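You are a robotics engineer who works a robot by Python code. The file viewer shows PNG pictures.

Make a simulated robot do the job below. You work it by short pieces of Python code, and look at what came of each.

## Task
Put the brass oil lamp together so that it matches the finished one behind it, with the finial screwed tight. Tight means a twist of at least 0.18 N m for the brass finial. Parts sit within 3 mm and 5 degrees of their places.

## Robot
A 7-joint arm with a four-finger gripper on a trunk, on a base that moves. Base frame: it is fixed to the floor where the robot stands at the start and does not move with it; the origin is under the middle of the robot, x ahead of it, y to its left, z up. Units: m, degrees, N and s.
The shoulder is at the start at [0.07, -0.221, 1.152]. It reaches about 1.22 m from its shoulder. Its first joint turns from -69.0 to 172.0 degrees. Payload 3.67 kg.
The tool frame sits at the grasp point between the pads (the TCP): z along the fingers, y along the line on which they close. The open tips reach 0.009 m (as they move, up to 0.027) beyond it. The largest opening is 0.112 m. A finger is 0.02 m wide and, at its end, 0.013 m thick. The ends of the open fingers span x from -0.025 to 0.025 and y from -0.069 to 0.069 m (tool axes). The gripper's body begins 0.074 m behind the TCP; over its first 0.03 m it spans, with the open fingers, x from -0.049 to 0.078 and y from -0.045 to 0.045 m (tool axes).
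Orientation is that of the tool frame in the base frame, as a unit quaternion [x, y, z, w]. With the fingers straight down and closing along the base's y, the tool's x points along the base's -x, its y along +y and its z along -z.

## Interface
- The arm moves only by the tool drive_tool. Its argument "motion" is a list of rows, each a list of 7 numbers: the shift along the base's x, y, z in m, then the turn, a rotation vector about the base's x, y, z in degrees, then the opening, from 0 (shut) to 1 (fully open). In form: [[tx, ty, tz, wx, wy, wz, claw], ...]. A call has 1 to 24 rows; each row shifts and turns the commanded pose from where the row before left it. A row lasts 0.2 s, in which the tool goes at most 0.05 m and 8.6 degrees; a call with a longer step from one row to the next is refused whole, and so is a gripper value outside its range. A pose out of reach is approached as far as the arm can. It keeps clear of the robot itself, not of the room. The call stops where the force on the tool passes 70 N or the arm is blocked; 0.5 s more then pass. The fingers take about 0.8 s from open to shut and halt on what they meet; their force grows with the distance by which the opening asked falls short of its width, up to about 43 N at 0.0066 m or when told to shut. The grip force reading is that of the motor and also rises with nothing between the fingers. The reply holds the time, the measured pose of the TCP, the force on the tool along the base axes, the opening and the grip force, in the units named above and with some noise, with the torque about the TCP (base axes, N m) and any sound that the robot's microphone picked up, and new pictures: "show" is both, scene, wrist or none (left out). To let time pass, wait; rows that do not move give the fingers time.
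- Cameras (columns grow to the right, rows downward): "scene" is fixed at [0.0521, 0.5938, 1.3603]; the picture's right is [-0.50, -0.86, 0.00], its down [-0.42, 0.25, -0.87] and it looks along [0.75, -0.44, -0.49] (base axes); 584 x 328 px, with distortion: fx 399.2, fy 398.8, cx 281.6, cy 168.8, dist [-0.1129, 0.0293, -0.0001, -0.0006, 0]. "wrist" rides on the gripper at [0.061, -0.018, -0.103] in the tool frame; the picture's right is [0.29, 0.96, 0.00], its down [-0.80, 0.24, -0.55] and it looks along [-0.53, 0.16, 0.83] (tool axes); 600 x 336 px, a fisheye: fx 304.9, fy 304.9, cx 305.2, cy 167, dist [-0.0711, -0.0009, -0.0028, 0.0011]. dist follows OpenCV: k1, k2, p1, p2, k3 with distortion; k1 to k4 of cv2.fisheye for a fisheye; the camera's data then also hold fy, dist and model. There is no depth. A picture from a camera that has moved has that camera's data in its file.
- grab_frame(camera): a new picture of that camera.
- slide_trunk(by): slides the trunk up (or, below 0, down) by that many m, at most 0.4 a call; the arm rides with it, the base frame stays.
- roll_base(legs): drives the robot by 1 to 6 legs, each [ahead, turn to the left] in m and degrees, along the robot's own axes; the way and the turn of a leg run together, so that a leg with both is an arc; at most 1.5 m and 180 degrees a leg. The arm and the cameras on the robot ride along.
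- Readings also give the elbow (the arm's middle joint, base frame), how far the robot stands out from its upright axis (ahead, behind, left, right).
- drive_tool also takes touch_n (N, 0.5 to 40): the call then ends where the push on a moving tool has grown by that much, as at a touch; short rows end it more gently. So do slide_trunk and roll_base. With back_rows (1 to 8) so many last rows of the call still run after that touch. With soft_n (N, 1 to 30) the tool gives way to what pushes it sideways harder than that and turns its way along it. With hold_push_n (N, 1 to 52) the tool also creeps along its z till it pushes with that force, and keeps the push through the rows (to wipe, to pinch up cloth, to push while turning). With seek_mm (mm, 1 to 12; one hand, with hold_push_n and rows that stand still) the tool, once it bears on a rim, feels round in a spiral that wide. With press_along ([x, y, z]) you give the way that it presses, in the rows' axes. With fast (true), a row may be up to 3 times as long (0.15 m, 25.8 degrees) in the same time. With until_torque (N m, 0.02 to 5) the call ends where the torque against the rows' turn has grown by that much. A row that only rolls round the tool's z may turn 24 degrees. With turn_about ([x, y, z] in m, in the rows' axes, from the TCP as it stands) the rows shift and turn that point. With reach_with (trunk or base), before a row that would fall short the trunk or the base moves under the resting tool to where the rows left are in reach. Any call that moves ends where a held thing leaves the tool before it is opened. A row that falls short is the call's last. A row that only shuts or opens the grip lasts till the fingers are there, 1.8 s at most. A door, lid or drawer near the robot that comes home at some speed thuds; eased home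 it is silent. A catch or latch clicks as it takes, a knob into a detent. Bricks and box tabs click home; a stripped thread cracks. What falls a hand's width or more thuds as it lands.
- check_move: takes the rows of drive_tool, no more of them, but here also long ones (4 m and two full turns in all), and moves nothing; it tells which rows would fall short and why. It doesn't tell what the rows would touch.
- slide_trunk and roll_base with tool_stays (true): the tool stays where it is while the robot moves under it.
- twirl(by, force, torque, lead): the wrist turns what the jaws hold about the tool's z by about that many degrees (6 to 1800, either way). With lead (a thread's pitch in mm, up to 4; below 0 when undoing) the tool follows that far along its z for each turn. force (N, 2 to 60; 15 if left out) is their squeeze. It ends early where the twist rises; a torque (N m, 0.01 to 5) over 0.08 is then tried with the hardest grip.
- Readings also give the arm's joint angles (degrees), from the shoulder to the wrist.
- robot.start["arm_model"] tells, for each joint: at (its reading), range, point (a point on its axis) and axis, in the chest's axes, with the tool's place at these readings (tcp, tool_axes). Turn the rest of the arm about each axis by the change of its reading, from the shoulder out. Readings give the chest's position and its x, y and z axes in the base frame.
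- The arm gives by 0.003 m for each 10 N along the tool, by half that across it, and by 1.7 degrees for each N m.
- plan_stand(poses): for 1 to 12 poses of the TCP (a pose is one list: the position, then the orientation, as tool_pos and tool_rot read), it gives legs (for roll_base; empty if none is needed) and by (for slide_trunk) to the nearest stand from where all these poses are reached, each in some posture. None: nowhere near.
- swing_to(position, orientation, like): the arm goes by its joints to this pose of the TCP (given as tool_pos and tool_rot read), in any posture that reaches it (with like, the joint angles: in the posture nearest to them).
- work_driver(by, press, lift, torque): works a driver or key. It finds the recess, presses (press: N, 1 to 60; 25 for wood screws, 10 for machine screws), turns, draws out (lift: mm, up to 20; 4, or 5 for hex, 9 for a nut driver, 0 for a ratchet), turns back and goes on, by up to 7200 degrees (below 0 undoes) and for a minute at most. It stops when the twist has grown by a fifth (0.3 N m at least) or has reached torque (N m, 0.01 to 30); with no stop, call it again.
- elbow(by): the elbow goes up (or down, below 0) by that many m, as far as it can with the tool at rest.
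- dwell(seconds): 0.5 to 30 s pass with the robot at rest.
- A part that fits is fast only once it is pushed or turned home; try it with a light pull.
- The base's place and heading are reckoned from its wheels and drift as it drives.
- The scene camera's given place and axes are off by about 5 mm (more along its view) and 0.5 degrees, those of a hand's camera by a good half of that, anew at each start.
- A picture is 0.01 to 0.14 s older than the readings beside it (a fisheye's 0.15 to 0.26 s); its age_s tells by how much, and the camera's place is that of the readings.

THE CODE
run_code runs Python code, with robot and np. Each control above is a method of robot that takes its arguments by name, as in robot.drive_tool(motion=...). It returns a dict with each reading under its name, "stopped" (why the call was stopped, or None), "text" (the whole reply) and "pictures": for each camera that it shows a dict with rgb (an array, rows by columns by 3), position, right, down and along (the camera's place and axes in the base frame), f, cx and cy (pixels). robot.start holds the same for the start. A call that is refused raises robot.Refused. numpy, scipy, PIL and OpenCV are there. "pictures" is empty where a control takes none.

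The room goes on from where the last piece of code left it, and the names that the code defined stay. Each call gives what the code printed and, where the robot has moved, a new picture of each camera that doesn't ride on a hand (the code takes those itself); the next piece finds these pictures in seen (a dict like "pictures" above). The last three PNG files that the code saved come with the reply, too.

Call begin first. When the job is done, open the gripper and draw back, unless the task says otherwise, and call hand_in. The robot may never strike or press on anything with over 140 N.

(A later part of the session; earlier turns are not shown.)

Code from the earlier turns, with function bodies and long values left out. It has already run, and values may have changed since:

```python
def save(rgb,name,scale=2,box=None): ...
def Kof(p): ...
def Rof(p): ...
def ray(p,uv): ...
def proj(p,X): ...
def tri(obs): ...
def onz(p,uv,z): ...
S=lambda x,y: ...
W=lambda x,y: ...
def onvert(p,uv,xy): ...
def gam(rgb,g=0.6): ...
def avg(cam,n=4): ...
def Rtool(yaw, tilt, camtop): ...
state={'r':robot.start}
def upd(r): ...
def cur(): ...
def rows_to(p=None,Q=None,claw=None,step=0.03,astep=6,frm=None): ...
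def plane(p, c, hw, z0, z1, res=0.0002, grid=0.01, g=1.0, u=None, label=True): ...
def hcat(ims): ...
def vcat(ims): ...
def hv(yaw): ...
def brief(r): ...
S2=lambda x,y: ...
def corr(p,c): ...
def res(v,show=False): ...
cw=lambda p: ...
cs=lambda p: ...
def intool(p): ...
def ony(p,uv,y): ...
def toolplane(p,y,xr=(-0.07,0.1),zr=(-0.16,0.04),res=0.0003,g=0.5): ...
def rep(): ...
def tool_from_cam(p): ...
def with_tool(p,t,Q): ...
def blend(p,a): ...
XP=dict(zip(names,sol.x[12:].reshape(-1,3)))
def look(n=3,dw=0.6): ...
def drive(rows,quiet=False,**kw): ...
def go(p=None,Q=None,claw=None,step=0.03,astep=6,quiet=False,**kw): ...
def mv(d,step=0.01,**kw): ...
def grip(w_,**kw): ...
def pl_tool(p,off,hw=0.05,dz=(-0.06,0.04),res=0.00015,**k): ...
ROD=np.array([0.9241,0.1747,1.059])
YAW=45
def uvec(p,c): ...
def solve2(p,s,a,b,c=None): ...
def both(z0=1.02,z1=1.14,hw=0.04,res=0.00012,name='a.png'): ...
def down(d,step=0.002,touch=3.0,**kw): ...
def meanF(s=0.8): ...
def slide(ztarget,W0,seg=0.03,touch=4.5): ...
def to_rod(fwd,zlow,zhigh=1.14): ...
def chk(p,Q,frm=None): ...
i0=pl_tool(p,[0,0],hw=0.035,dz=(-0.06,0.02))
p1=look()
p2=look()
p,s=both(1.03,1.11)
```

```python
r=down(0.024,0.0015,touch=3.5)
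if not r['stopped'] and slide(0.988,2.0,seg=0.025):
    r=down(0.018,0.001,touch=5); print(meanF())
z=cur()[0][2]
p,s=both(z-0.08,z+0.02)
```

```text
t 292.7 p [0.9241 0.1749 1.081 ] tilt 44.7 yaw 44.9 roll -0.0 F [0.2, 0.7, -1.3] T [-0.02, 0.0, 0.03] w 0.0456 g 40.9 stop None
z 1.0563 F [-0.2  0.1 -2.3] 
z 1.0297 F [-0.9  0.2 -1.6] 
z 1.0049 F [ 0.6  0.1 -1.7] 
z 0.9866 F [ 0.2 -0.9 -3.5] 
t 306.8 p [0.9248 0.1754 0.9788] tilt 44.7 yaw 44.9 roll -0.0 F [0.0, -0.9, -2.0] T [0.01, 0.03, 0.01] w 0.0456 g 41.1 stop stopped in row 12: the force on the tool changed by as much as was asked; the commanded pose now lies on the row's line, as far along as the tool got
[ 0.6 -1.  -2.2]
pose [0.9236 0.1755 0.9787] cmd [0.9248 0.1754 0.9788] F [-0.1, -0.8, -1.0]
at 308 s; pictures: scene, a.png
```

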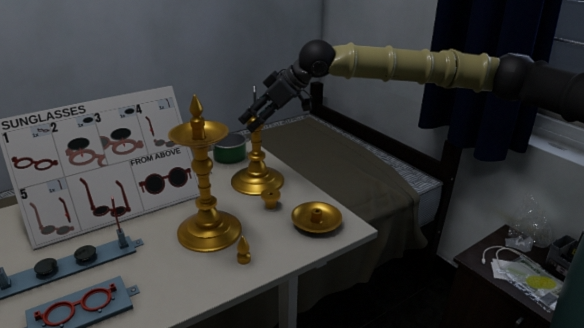

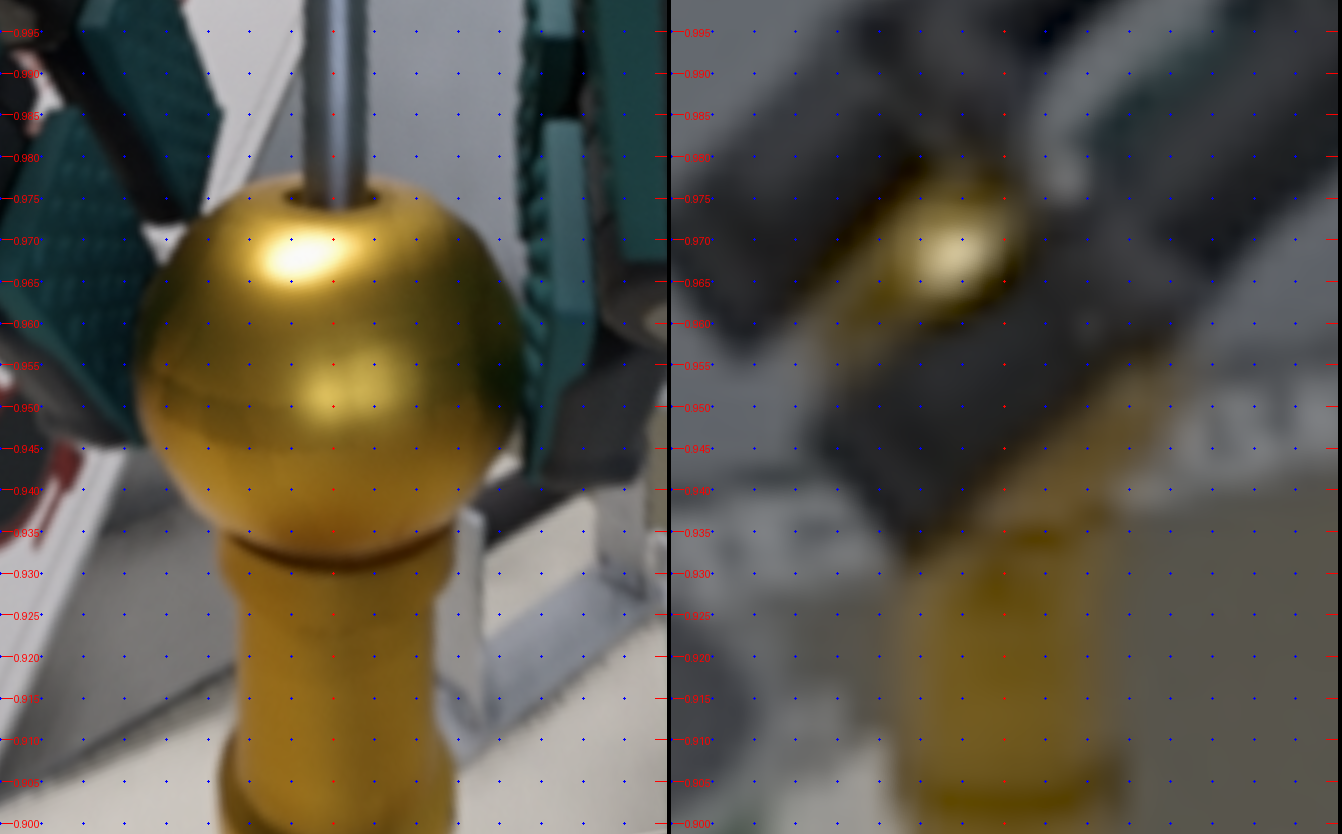

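```python
mv([0.0002,-0.0003,-0.0004],quiet=True); print(meanF())
grip(0.047); grip(0.066)
mv(-0.075*hv(YAW)+[0,0,0.05],step=0.01)
p=look(); ia=plane(p,ROD,0.05,0.88,1.0,res=0.00015)
d=XP['flare']
go([0.775,0.19,0.93],Rtool(0,45,False),step=0.015,claw=0.062/0.112)
go([d[0],d[1],0.868],step=0.008)
p=look(); print(p['tool'][0],state['cmd'][0])
hcat([ia,plane(p,d,0.05,0.75,0.87,res=0.00015)]).save('a.png')
```

```text
[ 0.1 -0.1 -2.2]
t 310.3 p [0.9247 0.1755 0.9789] tilt 44.9 yaw 44.7 roll -0.0 F [-0.3, -0.2, -0.5] T [0.01, 0.02, 0.0] w 0.0465 g 0.0 stop None
t 310.9 p [0.925  0.1754 0.9785] tilt 44.9 yaw 44.7 roll -0.0 F [0.9, 0.3, -0.1] T [-0.04, 0.02, 0.01] w 0.0656 g 0.5 stop None
t 313.4 p [0.8734 0.1227 1.0266] tilt 44.9 yaw 44.7 roll -0.0 F [0.6, 1.1, 0.2] T [0.0, 0.05, 0.0] w 0.0656 g 0.1 stop None
t 316.6 p [0.7748 0.1907 0.9302] tilt 45.2 yaw 0.1 roll 0.2 F [0.9, 0.4, 0.0] T [-0.01, 0.03, 0.02] w 0.0615 g 0.0 stop None
t 318.8 p [0.7963 0.2019 0.8657] tilt 45.0 yaw 0.2 roll 0.2 F [0.3, 0.3, 0.8] T [-0.01, 0.0, -0.01] w 0.0615 g 0.1 stop None
[0.7961 0.2006 0.8678] [0.7967 0.2017 0.868 ]
at 319 s; pictures: scene, a.png
```

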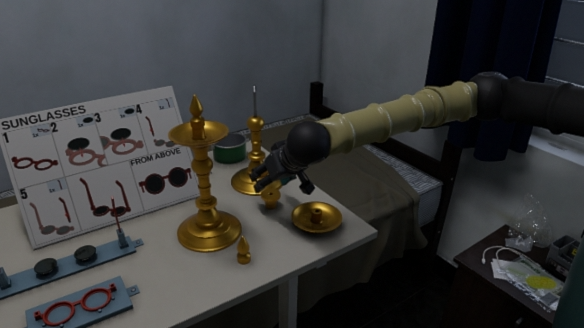

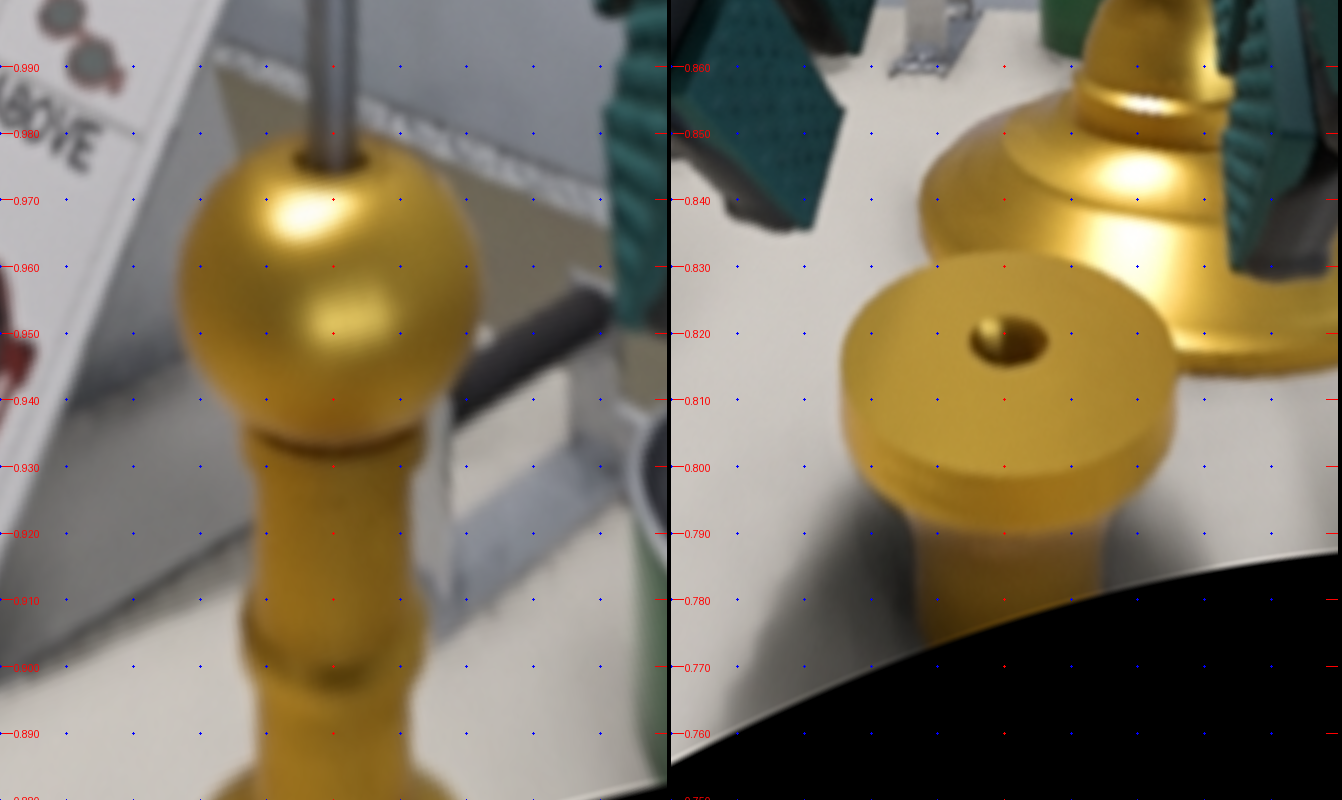

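```python
mv([0.0005,0,-0.031],step=0.005,touch_n=5)
p=look(); print(p['tool'][0]); i0=pl_tool(p,[0,0],hw=0.035,dz=(-0.075,0.01))
grip(0.053); grip(0.047); grip(0.0)
p1=look(); brief(state['r']); print(p1['tool'][0])
mv([0,0,0.03],step=0.005)
print(meanF(1))
p2=look()
hcat([i0,pl_tool(p1,[0,0],hw=0.035,dz=(-0.075,0.01)),pl_tool(p2,[0,0],hw=0.035,dz=(-0.075,0.01))]).save('a.png')
```

```text
t 321.1 p [0.7985 0.2023 0.8376] tilt 45.0 yaw 0.2 roll 0.2 F [0.0, -0.3, -0.1] T [-0.03, 0.0, 0.0] w 0.0615 g 0.1 stop None
[0.7973 0.2019 0.8375]
t 322.3 p [0.7988 0.2019 0.8374] tilt 45.0 yaw 0.2 roll 0.2 F [0.0, 1.3, 0.7] T [-0.01, -0.01, -0.02] w 0.0528 g 0.1 stop None
t 323.0 p [0.7984 0.2021 0.8374] tilt 45.0 yaw 0.2 roll 0.2 F [-0.4, 0.4, 0.7] T [0.03, 0.0, -0.02] w 0.0497 g 12.8 stop None
t 323.6 p [0.7983 0.2021 0.8374] tilt 45.0 yaw 0.1 roll 0.2 F [0.3, 0.5, 0.5] T [-0.02, -0.01, -0.01] w 0.0497 g 41.7 stop None
t 324.2 p [0.7983 0.202  0.8374] tilt 45.0 yaw 0.1 roll 0.2 F [-0.2, 1.5, 0.3] T [-0.02, 0.02, -0.02] w 0.0497 g 41.9 stop None
[0.7971 0.2019 0.8372]
t 326.0 p [0.7969 0.2023 0.867 ] tilt 45.0 yaw 0.0 roll 0.1 F [0.5, 0.4, -1.7] T [0.03, -0.01, 0.01] w 0.0497 g 42.1 stop None
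[ 0.7 -0.2 -1.4]
at 328 s; pictures: scene, a.png
```

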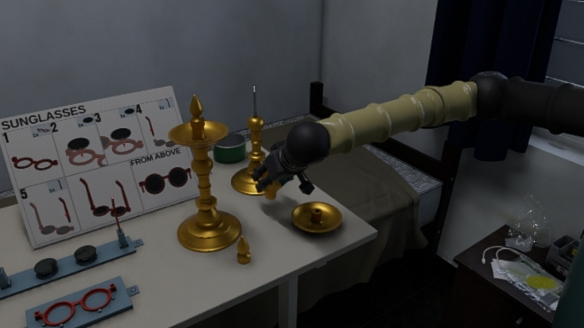

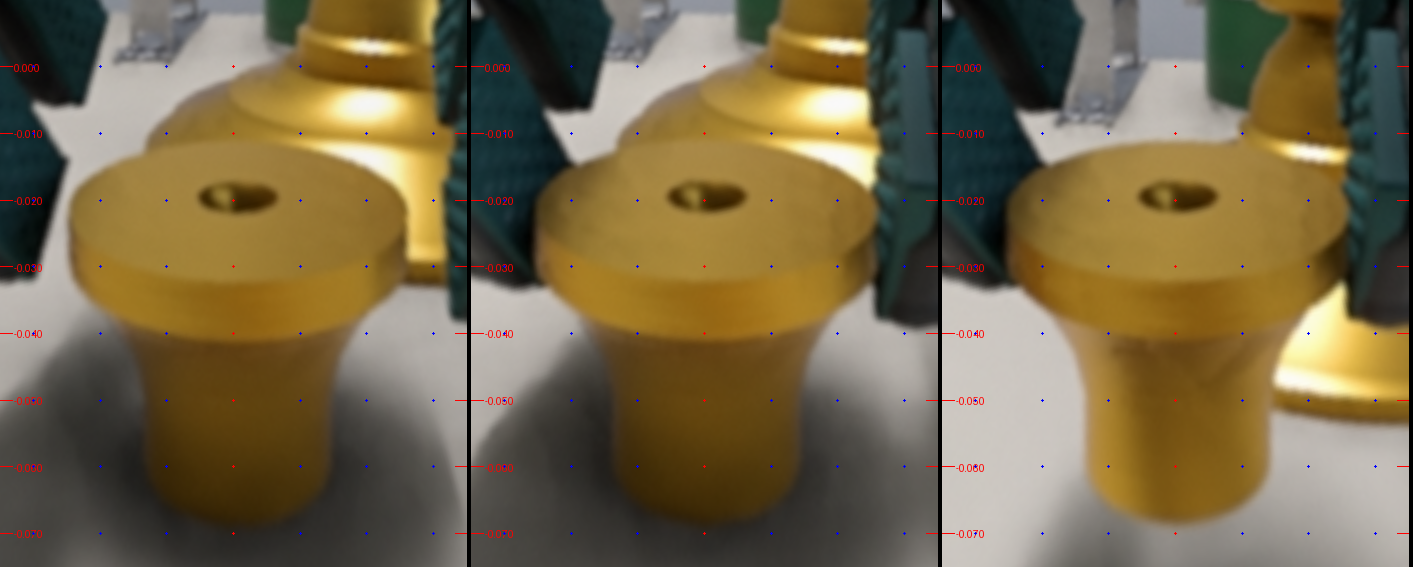

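```python
go([0.77,0.17,0.96],Rtool(10,45,False),step=0.02)
to_rod(0.001,1.125,1.155)
p,s=both(1.03,1.12)
```

```text
t 329.2 p [0.7698 0.1699 0.9589] tilt 45.2 yaw 9.9 roll -0.1 F [1.0, -0.3, -2.1] T [0.0, -0.03, 0.02] w 0.0497 g 41.8 stop None
t 335.0 p [0.926  0.1749 1.126 ] tilt 45.1 yaw 45.1 roll 0.0 F [0.3, 0.1, -2.1] T [0.0, -0.02, 0.0] w 0.0497 g 41.7 stop None
pose [0.9256 0.1749 1.1253] cmd [0.925  0.1742 1.125 ] F [0.5, -0.7, -2.2]
at 336 s; pictures: scene, a.png
```

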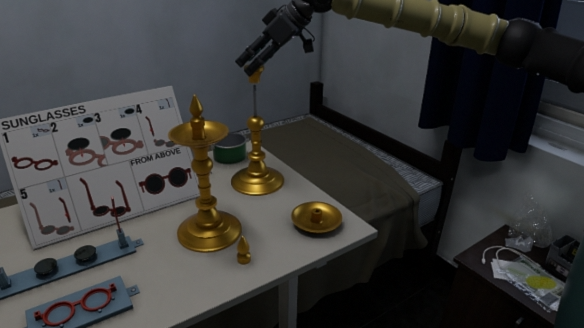

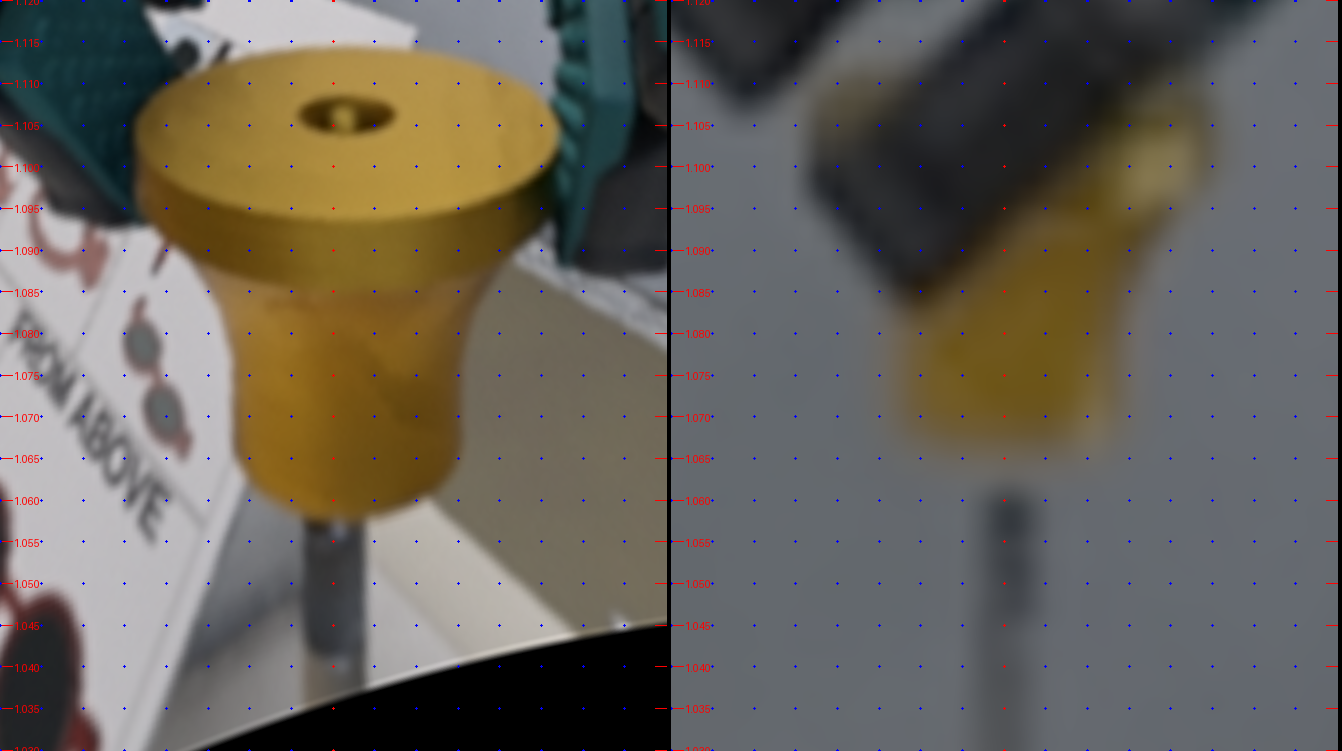

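```python
mv(solve2(p,s,-0.0012,-0.0001)+[0,0,-0.004],step=0.002,quiet=True)
p,s=both(1.03,1.10)
```

```text
pose [0.9242 0.1746 1.1202] cmd [0.924  0.1748 1.121 ] F [0.2, 0.5, -1.6]
at 337 s; pictures: scene, a.png
```

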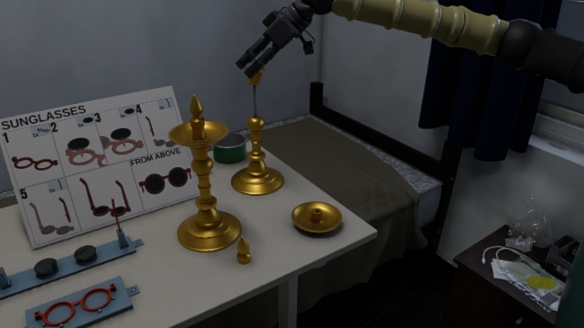

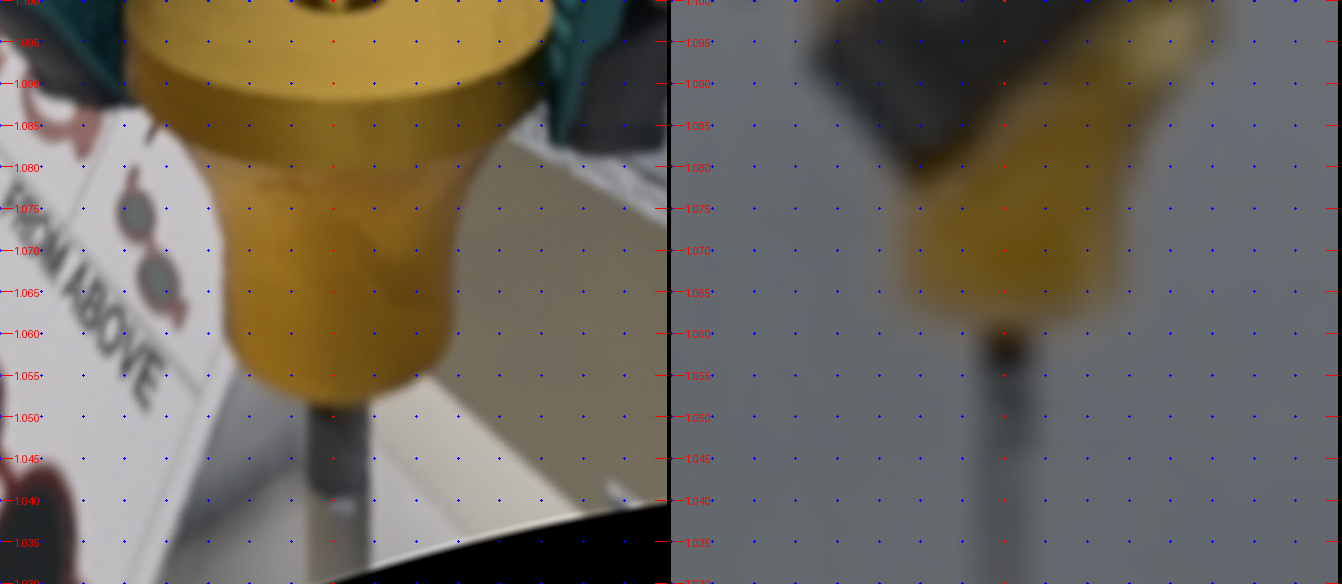

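```python
mv(solve2(p,s,0,-0.0004),quiet=True)
r=down(0.024,0.0015,touch=3.5)
if not r['stopped'] and slide(1.042,1.9,seg=0.028):
    r=down(0.018,0.001,touch=5); print(meanF())
z=cur()[0][2]
p,s=both(z-0.08,z+0.035)
```

```text
t 341.1 p [0.927  0.1752 1.0968] tilt 45.0 yaw 45.1 roll 0.0 F [-0.4, -0.4, -1.7] T [0.0, -0.01, -0.01] w 0.0497 g 41.4 stop None
z 1.0688 F [-0.5 -0.2 -1.8] 
z 1.0609 F [-0.5 -1.8 -1.5] stop
z 1.0426 F [-0.5  1.5 -1.7] 
t 353.2 p [0.9243 0.1754 1.0322] tilt 45.0 yaw 45.1 roll 0.1 F [0.2, 0.4, 0.4] T [0.04, 0.07, 0.0] w 0.0497 g 41.1 stop stopped in row 14: the force on the tool changed by as much as was asked; the commanded pose now lies on the row's line, as far along as the tool got
[-0.6  0.7  0.7]
pose [0.9243 0.1752 1.032 ] cmd [0.9243 0.1754 1.0322] F [0.2, 1.3, 1.2]
at 355 s; pictures: scene, a.png
```

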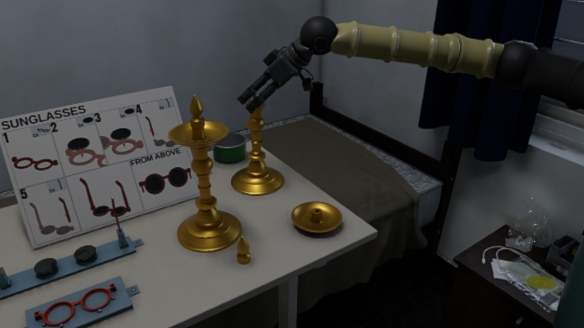

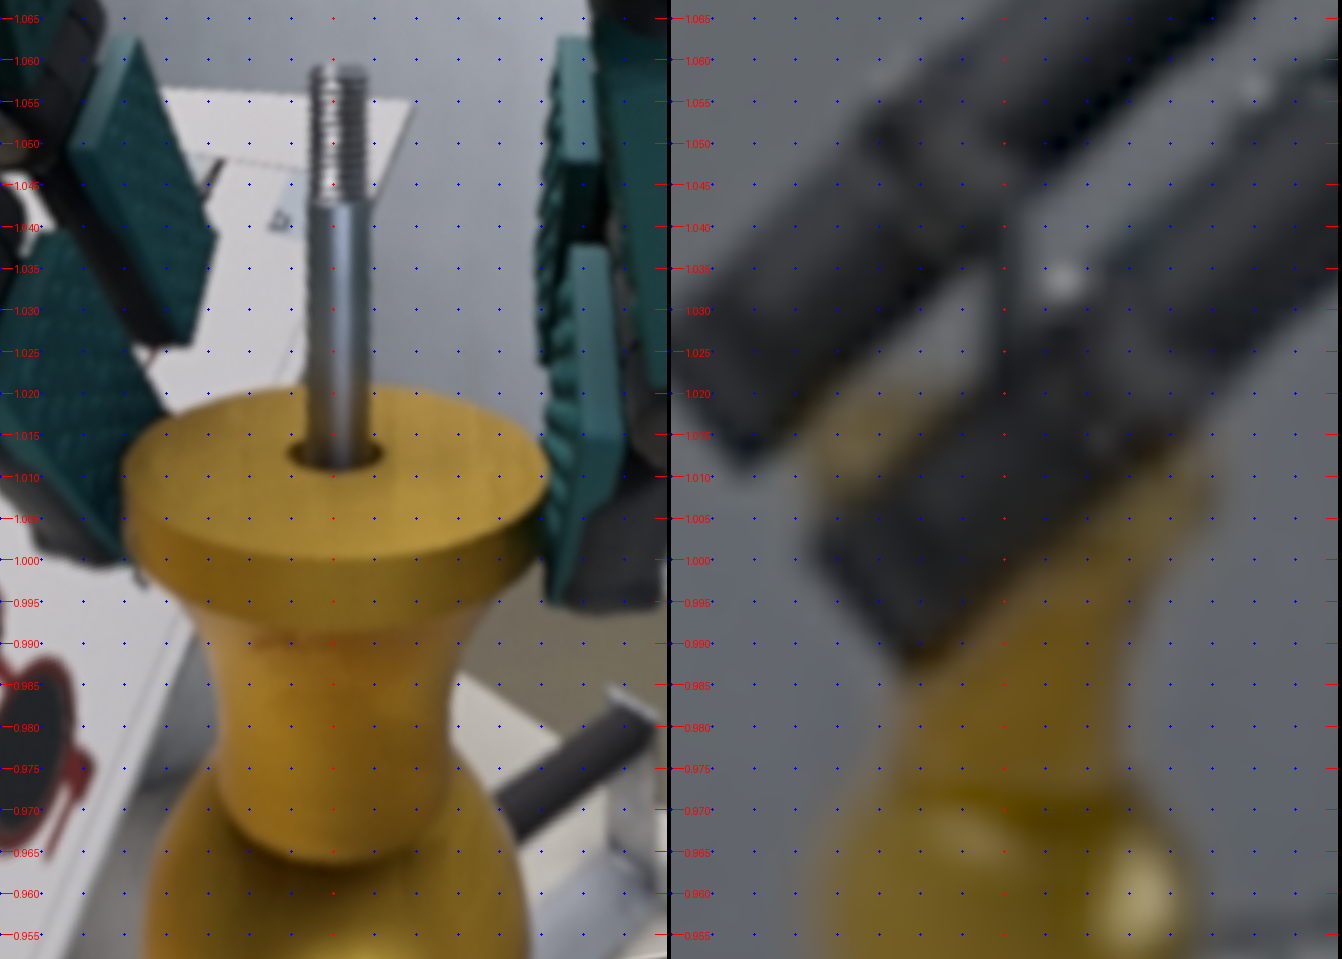

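```python
grip(0.051); grip(0.07)
pthread=look(6)
mv(-0.085*hv(YAW)+[0,0,0.05],step=0.01)
d=XP['dish']
go([0.69,0.13,0.95],Rtool(20,45,False),step=0.02,claw=0.04/0.112)
go([d[0],d[1],0.862],step=0.01)
p=look(); print(p['tool'][0],state['cmd'][0])
hcat([plane(pthread,ROD,0.01,1.038,1.064,res=0.00004,grid=0.005),plane(p,d,0.07,0.76,0.87,res=0.00016)]).save('a.png')
```

```text
t 355.5 p [0.9241 0.1747 1.0307] tilt 45.0 yaw 45.1 roll -0.1 F [0.1, -0.7, 0.2] T [-0.02, 0.0, -0.01] w 0.0504 g 0.1 stop None
t 356.1 p [0.9229 0.175  1.0318] tilt 45.0 yaw 45.1 roll -0.1 F [-0.5, -0.4, 0.2] T [-0.03, 0.0, -0.03] w 0.0696 g 0.7 stop None
t 359.2 p [0.8648 0.1159 1.0816] tilt 45.1 yaw 45.0 roll -0.1 F [-0.1, -0.1, -0.2] T [0.03, 0.02, -0.03] w 0.0696 g 0.0 stop None
t 361.8 p [0.6914 0.128  0.9506] tilt 45.4 yaw 19.9 roll -0.1 F [0.0, 0.4, 0.6] T [0.0, -0.02, -0.01] w 0.0396 g 0.0 stop None
t 363.9 p [0.6817 0.14   0.8609] tilt 45.3 yaw 20.0 roll -0.2 F [-0.8, 0.3, -0.4] T [0.02, 0.0, 0.02] w 0.0396 g 0.1 stop None
[0.6812 0.1399 0.8606] [0.6819 0.1398 0.862 ]
at 365 s; pictures: scene, a.png
```

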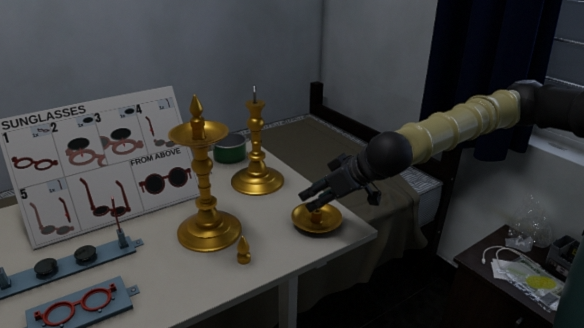

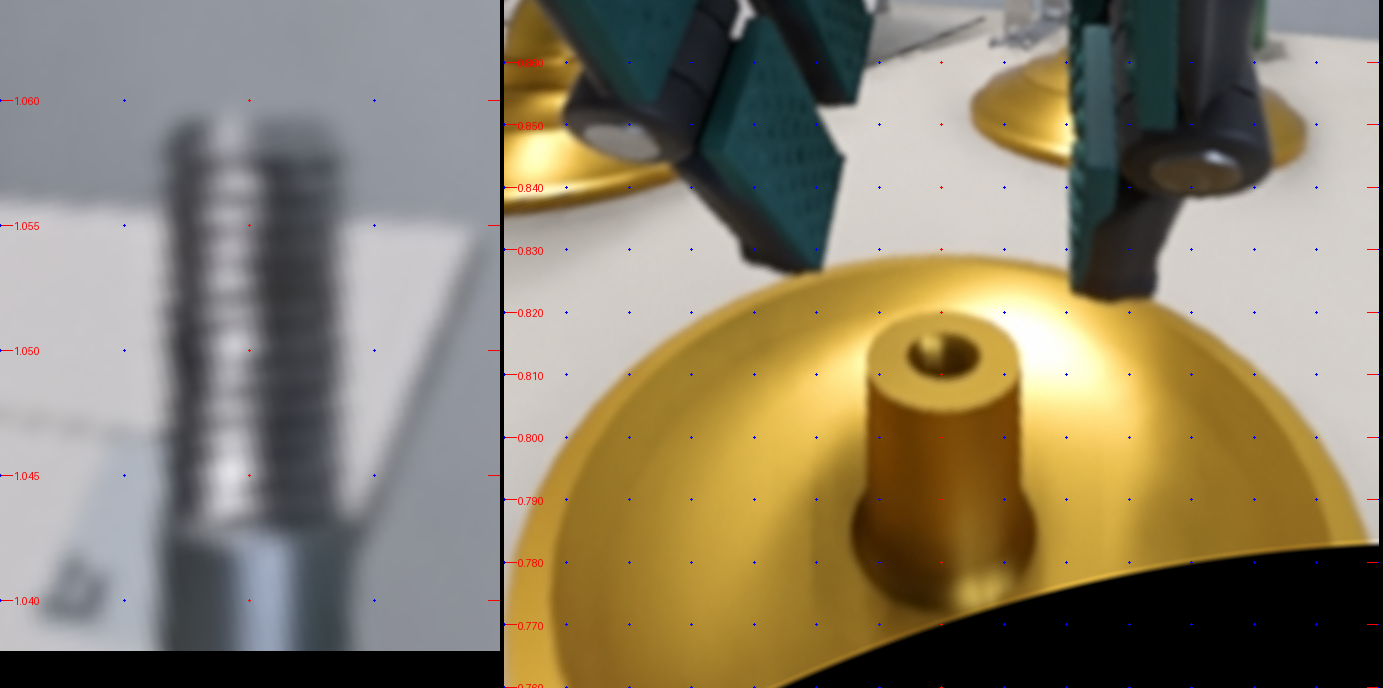

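```python
mv([0,-0.0005,-0.030],step=0.004,touch_n=4)
p=look(); print(p['tool'][0]); i0=pl_tool(p,[0,0],hw=0.035,dz=(-0.075,0.01))
grip(0.029); grip(0.022); grip(0.0)
p1=look(); brief(state['r']); print(p1['tool'][0])
mv([0,0,0.03],step=0.005)
print(meanF(1))
p2=look()
hcat([i0,pl_tool(p1,[0,0],hw=0.035,dz=(-0.075,0.01)),pl_tool(p2,[0,0],hw=0.035,dz=(-0.075,0.01))]).save('a.png')
```

```text
t 366.6 p [0.683  0.1389 0.8307] tilt 45.3 yaw 19.9 roll -0.2 F [-0.1, -0.1, -0.3] T [0.01, 0.01, 0.0] w 0.0396 g 0.0 stop None
[0.683  0.1385 0.8316]
t 367.8 p [0.6833 0.1386 0.8305] tilt 45.3 yaw 19.9 roll -0.2 F [-0.4, -0.2, 0.2] T [-0.01, 0.0, -0.03] w 0.0287 g 0.2 stop None
t 368.9 p [0.6839 0.1381 0.8301] tilt 45.2 yaw 20.0 roll -0.1 F [-0.2, 2.0, 0.0] T [-0.01, 0.02, -0.02] w 0.0247 g 17.1 stop None
t 369.5 p [0.6839 0.1381 0.8301] tilt 45.2 yaw 20.0 roll -0.1 F [-0.7, -0.1, -0.4] T [-0.04, -0.03, 0.03] w 0.0247 g 41.4 stop None
t 370.1 p [0.6839 0.1381 0.8301] tilt 45.2 yaw 20.0 roll -0.1 F [-1.3, 0.5, -0.4] T [-0.01, 0.03, -0.01] w 0.0247 g 41.5 stop None
[0.6833 0.1379 0.8311]
t 371.9 p [0.6831 0.1391 0.8599] tilt 45.2 yaw 20.0 roll -0.1 F [0.2, 0.0, -4.2] T [0.01, 0.0, 0.05] w 0.0247 g 41.5 stop None
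[ 0.5 -0.1 -4.1]
at 374 s; pictures: scene, a.png
```

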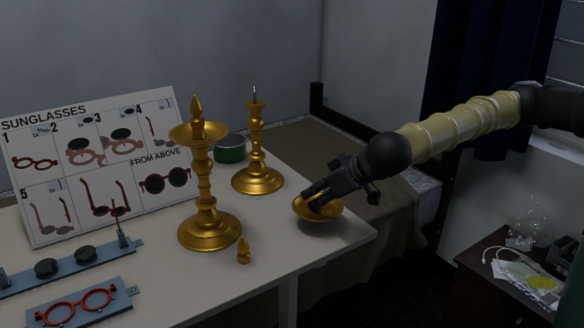

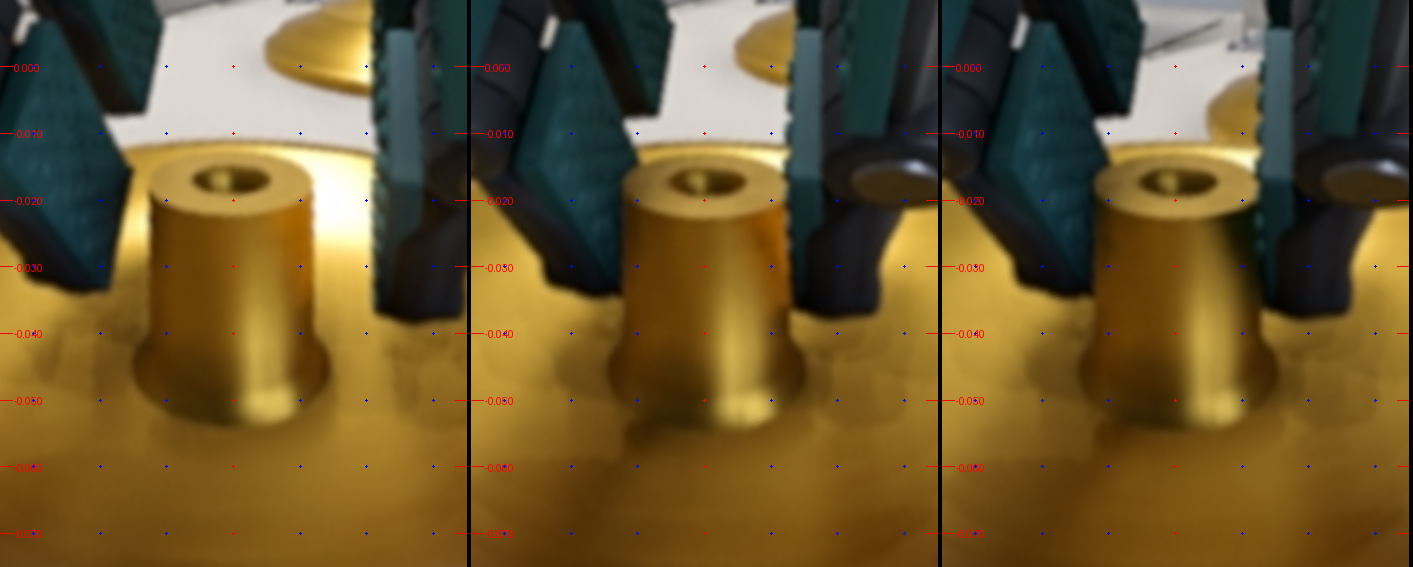

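```python
go([0.70,0.13,1.0],Rtool(25,45,False),step=0.02)
to_rod(0.0015,1.128,1.15)
p=look(); s=cs(avg('scene',8)); print(p['tool'][0],state['cmd'][0])
hcat([plane(p,ROD,0.04,1.05,1.15,res=0.0002),plane(s,ROD,0.075,1.0,1.13,res=0.00015,g=0.6)]).save('a.png')
```

```text
t 375.4 p [0.7013 0.1301 1.    ] tilt 45.4 yaw 24.8 roll -0.1 F [0.3, -0.8, -4.9] T [0.01, -0.04, 0.01] w 0.0247 g 41.2 stop None
t 380.6 p [0.9262 0.1719 1.1268] tilt 45.6 yaw 44.8 roll -0.3 F [0.3, 0.2, -3.7] T [-0.02, 0.01, 0.0] w 0.0247 g 41.9 stop None
[0.9264 0.1734 1.1272] [0.9254 0.1746 1.128 ]
at 381 s; pictures: scene, a.png
```

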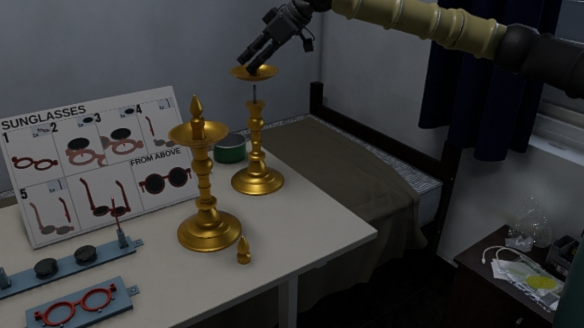

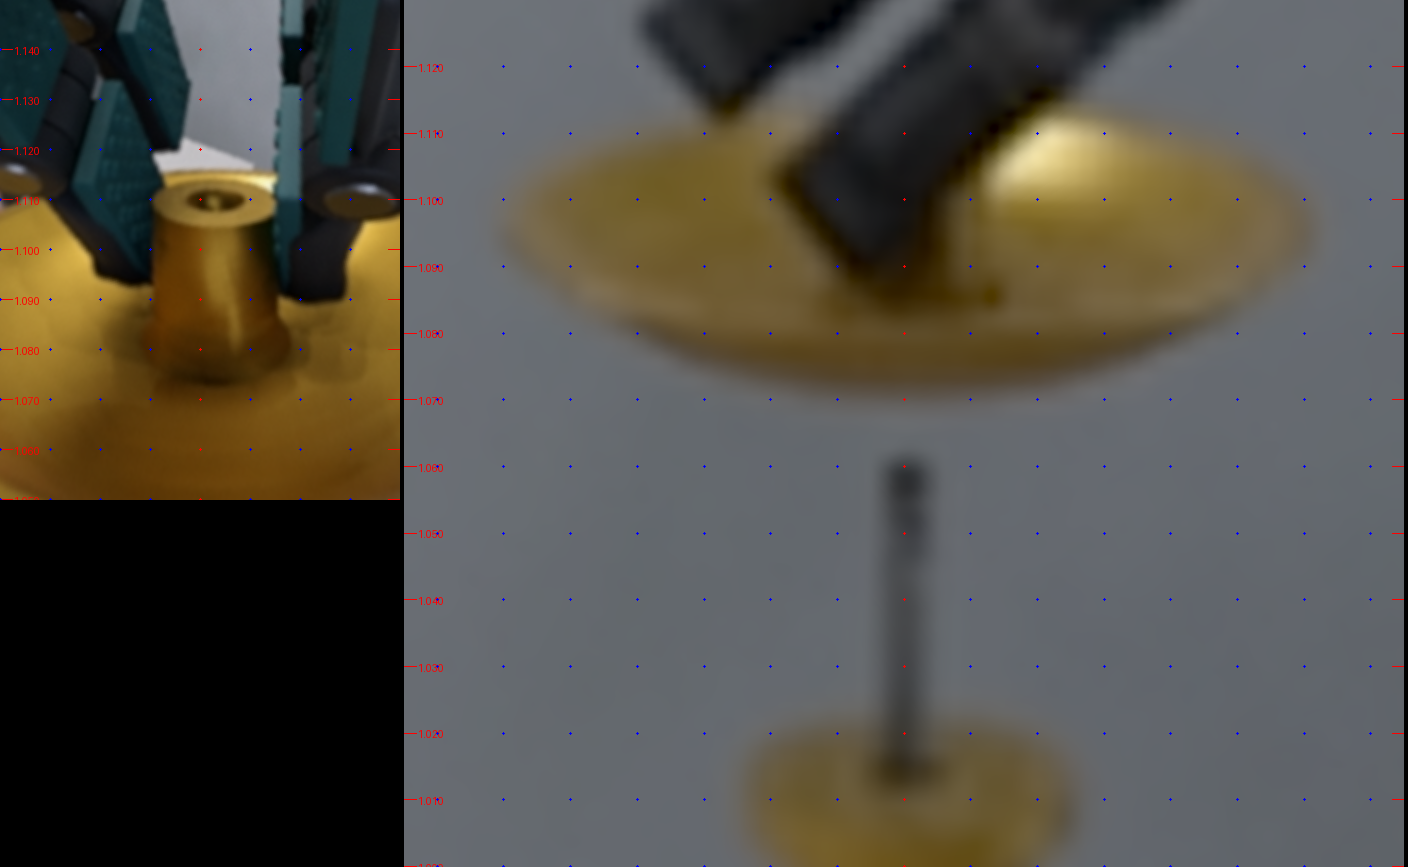

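```python
mv(solve2(p,s,-0.002,0.0)+[0,0,-0.005],step=0.003,quiet=True)
p=look(); print(p['tool'][0],state['cmd'][0]); i0=plane(p,ROD,0.02,1.06,1.12,res=0.0001,grid=0.005)
mv([0,0,-0.006],step=0.003,quiet=True)
p=look(); s=cs(avg('scene',8)); print(p['tool'][0],state['cmd'][0])
vcat([hcat([i0,plane(p,ROD,0.02,1.06,1.12,res=0.0001,grid=0.005)]),plane(s,ROD,0.075,1.03,1.11,res=0.00015,g=0.6)]).save('a.png')
```

```text
[0.9245 0.1754 1.1223] [0.9235 0.1754 1.123 ]
[0.9238 0.1756 1.1153] [0.9235 0.1754 1.117 ]
at 384 s; pictures: scene, a.png
```

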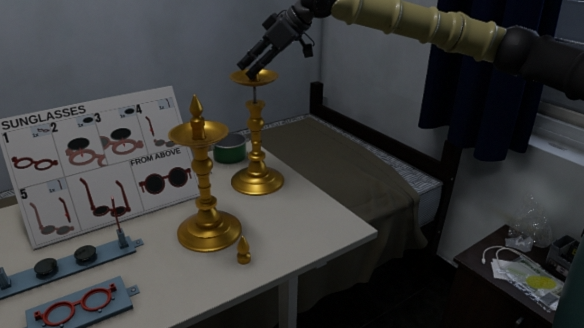

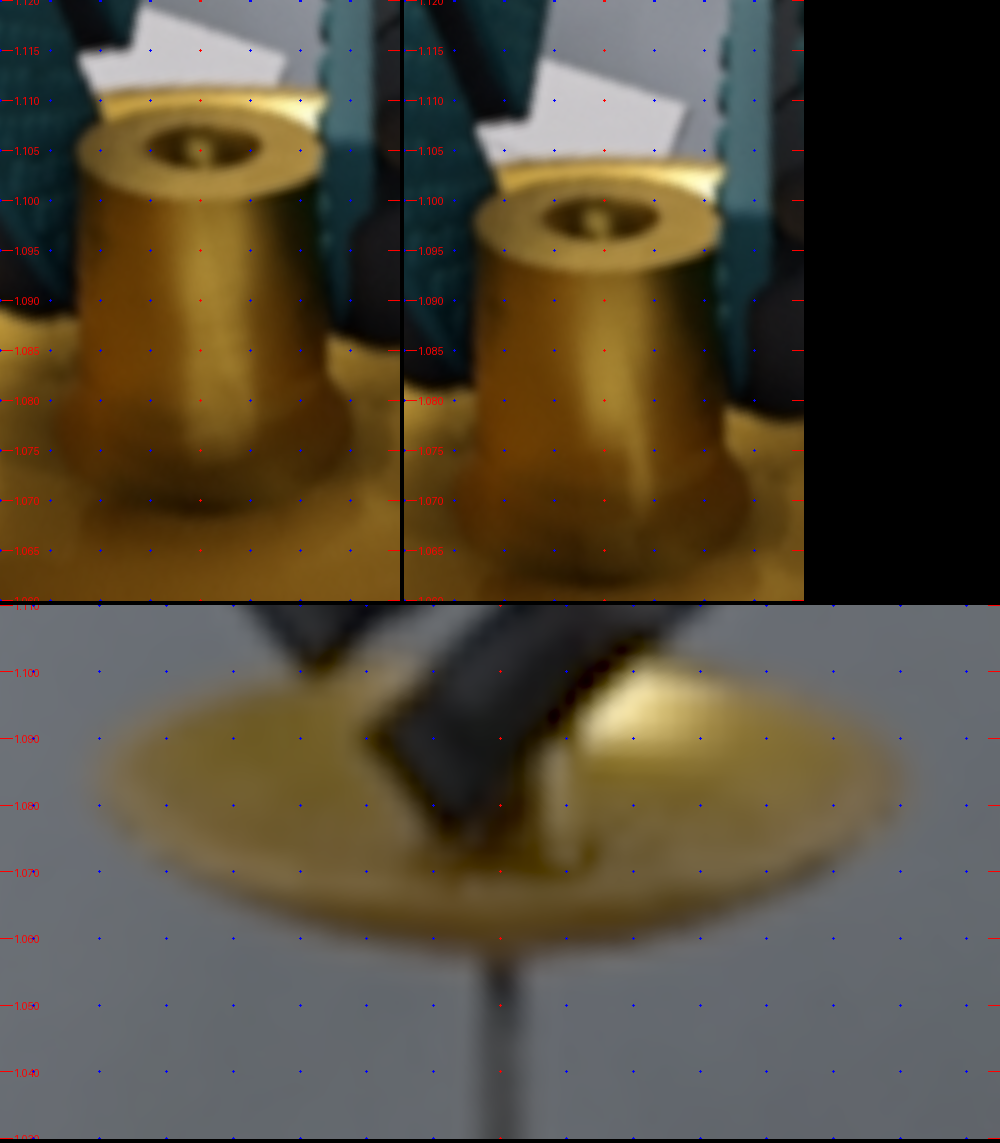

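```python
mv(solve2(p,s,0.0005,0.0),quiet=True)
r=down(0.022,0.0015,touch=3.5)
if not r['stopped'] and slide(1.074,4.1,seg=0.028):
    r=down(0.018,0.001,touch=6); print(meanF())
z=cur()[0][2]
p,s=both(z-0.08,z+0.015,hw=0.04)
```

```text
t 386.5 p [0.9256 0.1745 1.1082] tilt 45.4 yaw 44.8 roll -0.1 F [-1.3, -0.3, -4.1] T [0.0, -0.02, -0.02] w 0.0247 g 41.9 stop stopped in row 8: the force on the tool changed by as much as was asked; the commanded pose now lies on the row's line, as far along as the tool got
pose [0.9253 0.1753 1.1083] cmd [0.9256 0.1745 1.1082] F [-1.6, -0.3, -4.5]
at 387 s; pictures: scene, a.png
```

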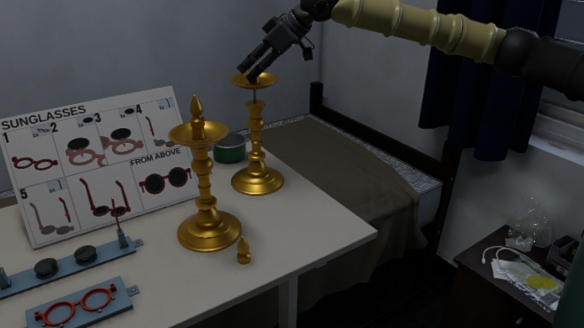

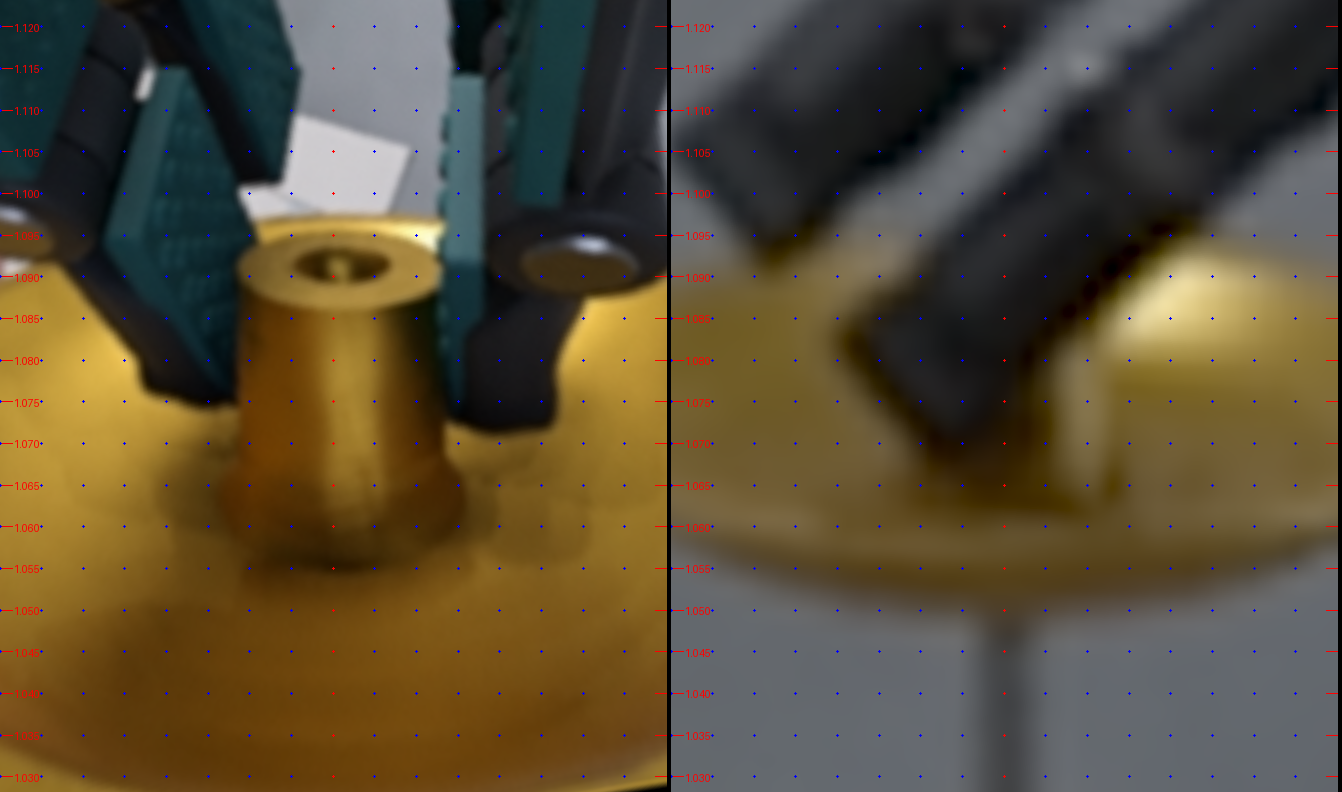

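```python
mv([-0.0008,-0.0001,0],quiet=True); print(meanF())
r=down(0.012,0.001,touch=3.5); print(meanF())
if not r['stopped'] and slide(1.074,4.1,seg=0.028):
    r=down(0.018,0.001,touch=6); print(meanF())
z=cur()[0][2]
p,s=both(z-0.08,z+0.015,hw=0.04)
```

```text
[-0.5 -0.6 -4.3]
t 390.9 p [0.9246 0.1758 1.094 ] tilt 45.4 yaw 44.9 roll -0.3 F [0.3, 0.6, -4.0] T [0.03, -0.01, 0.02] w 0.0247 g 40.9 stop None
[ 0.9  0.6 -4.4]
z 1.0749 F [ 0.4  1.  -4.7] 
t 397.8 p [0.9258 0.1758 1.063 ] tilt 44.9 yaw 44.9 roll -0.3 F [-0.4, -0.1, -0.5] T [0.04, 0.04, 0.0] w 0.0247 g 42.1 stop stopped in row 13: the force on the tool changed by as much as was asked; the commanded pose now lies on the row's line, as far along as the tool got
[-0.3  0.4 -1.9]
pose [0.9258 0.1754 1.0644] cmd [0.9258 0.1758 1.063 ] F [0.0, -0.2, -1.7]
at 399 s; pictures: scene, a.png
```

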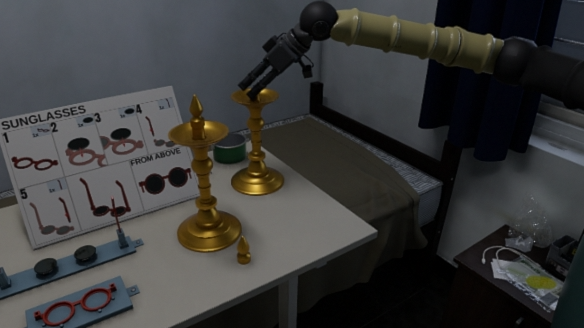

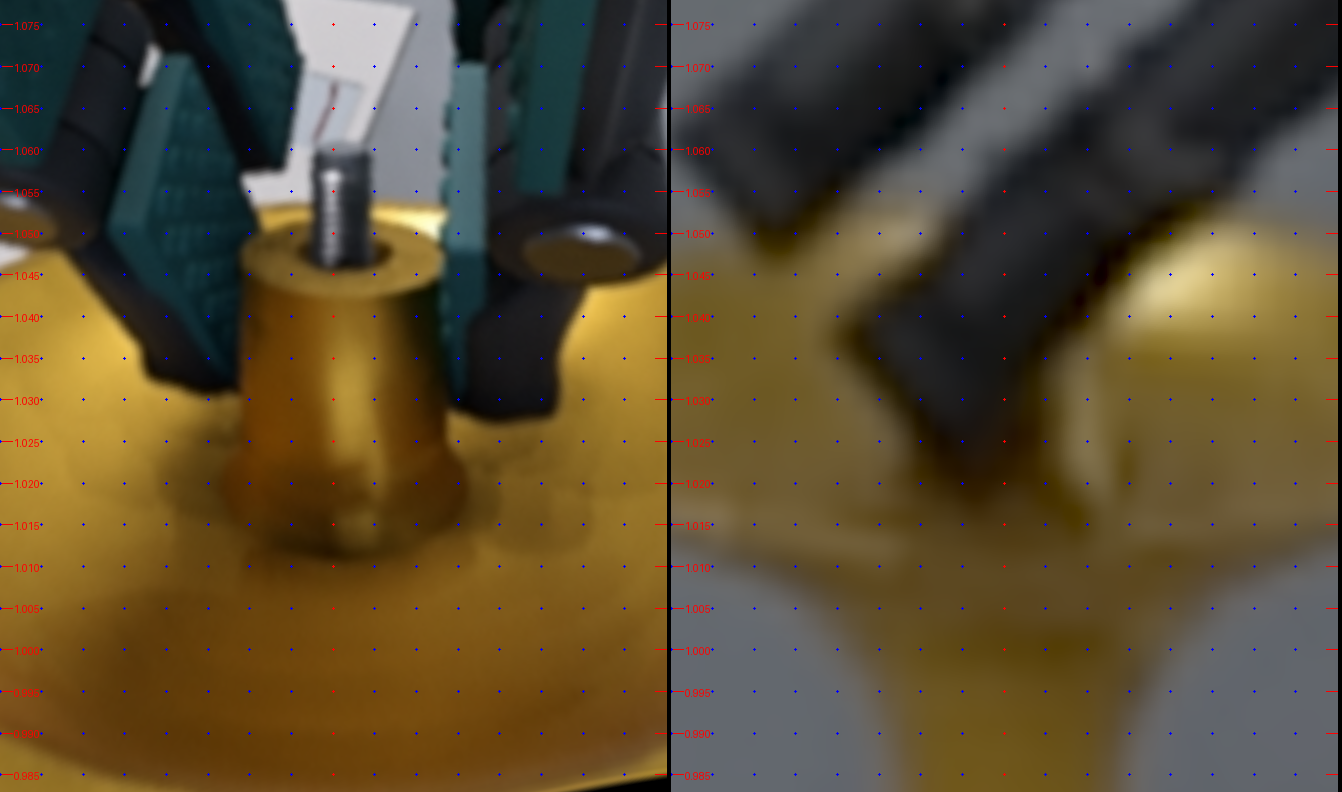

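```python
mv([0,0,-0.0003],quiet=True)
grip(0.026); grip(0.044)
mv([0,0,0.04],step=0.008); mv(-0.12*hv(YAW)+[0,0,0.01],step=0.015)
p=look(); s=cs(avg('scene',6))
ia=plane(p,ROD,0.07,0.97,1.08,res=0.0002)
go([0.66,0.17,1.04],Rtool(25,20,False),step=0.025)
go([0.61,0.27,0.90],Rtool(20,0,False),step=0.02); print(state['r']['joint angles'],state['r']['elbow'])
p=look(); s=cs(avg('scene',6))
hcat([ia,plane(s,p['tool'][0],0.12,0.85,1.22,res=0.0004,g=0.5)]).save('a.png'); save(p['rgb'],'b.png',2)
```

```text
t 400.6 p [0.923  0.1758 1.063 ] tilt 45.1 yaw 44.7 roll -0.4 F [0.0, -0.6, -0.5] T [0.03, 0.02, -0.02] w 0.0253 g 0.0 stop None
t 401.2 p [0.9234 0.1755 1.0626] tilt 45.1 yaw 44.7 roll -0.4 F [0.2, -0.5, 0.1] T [0.01, 0.0, 0.03] w 0.0437 g 0.3 stop None
t 402.9 p [0.9241 0.1741 1.1031] tilt 45.1 yaw 44.7 roll -0.4 F [-0.7, 0.5, 0.7] T [0.02, 0.01, 0.04] w 0.0437 g 0.0 stop None
t 405.2 p [0.8396 0.0906 1.114 ] tilt 45.1 yaw 44.7 roll -0.4 F [0.2, 0.0, -1.0] T [-0.02, 0.0, -0.03] w 0.0437 g 0.0 stop None
t 408.2 p [0.6592 0.1693 1.0415] tilt 20.4 yaw 25.2 roll -0.3 F [0.4, 0.1, -0.3] T [-0.02, 0.0, 0.0] w 0.0437 g 0.0 stop None
t 410.6 p [0.6076 0.2678 0.9019] tilt 0.5 yaw 20.0 roll 0.0 F [-0.8, -0.3, -0.2] T [0.03, 0.01, -0.03] w 0.0437 g 0.1 stop None
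[87.1, 3.2, 89.7, 95.6, 86.7, 89.7, -107.7] [0.5887, -0.2157, 1.1266]
at 411 s; pictures: scene, a.png, b.png
```

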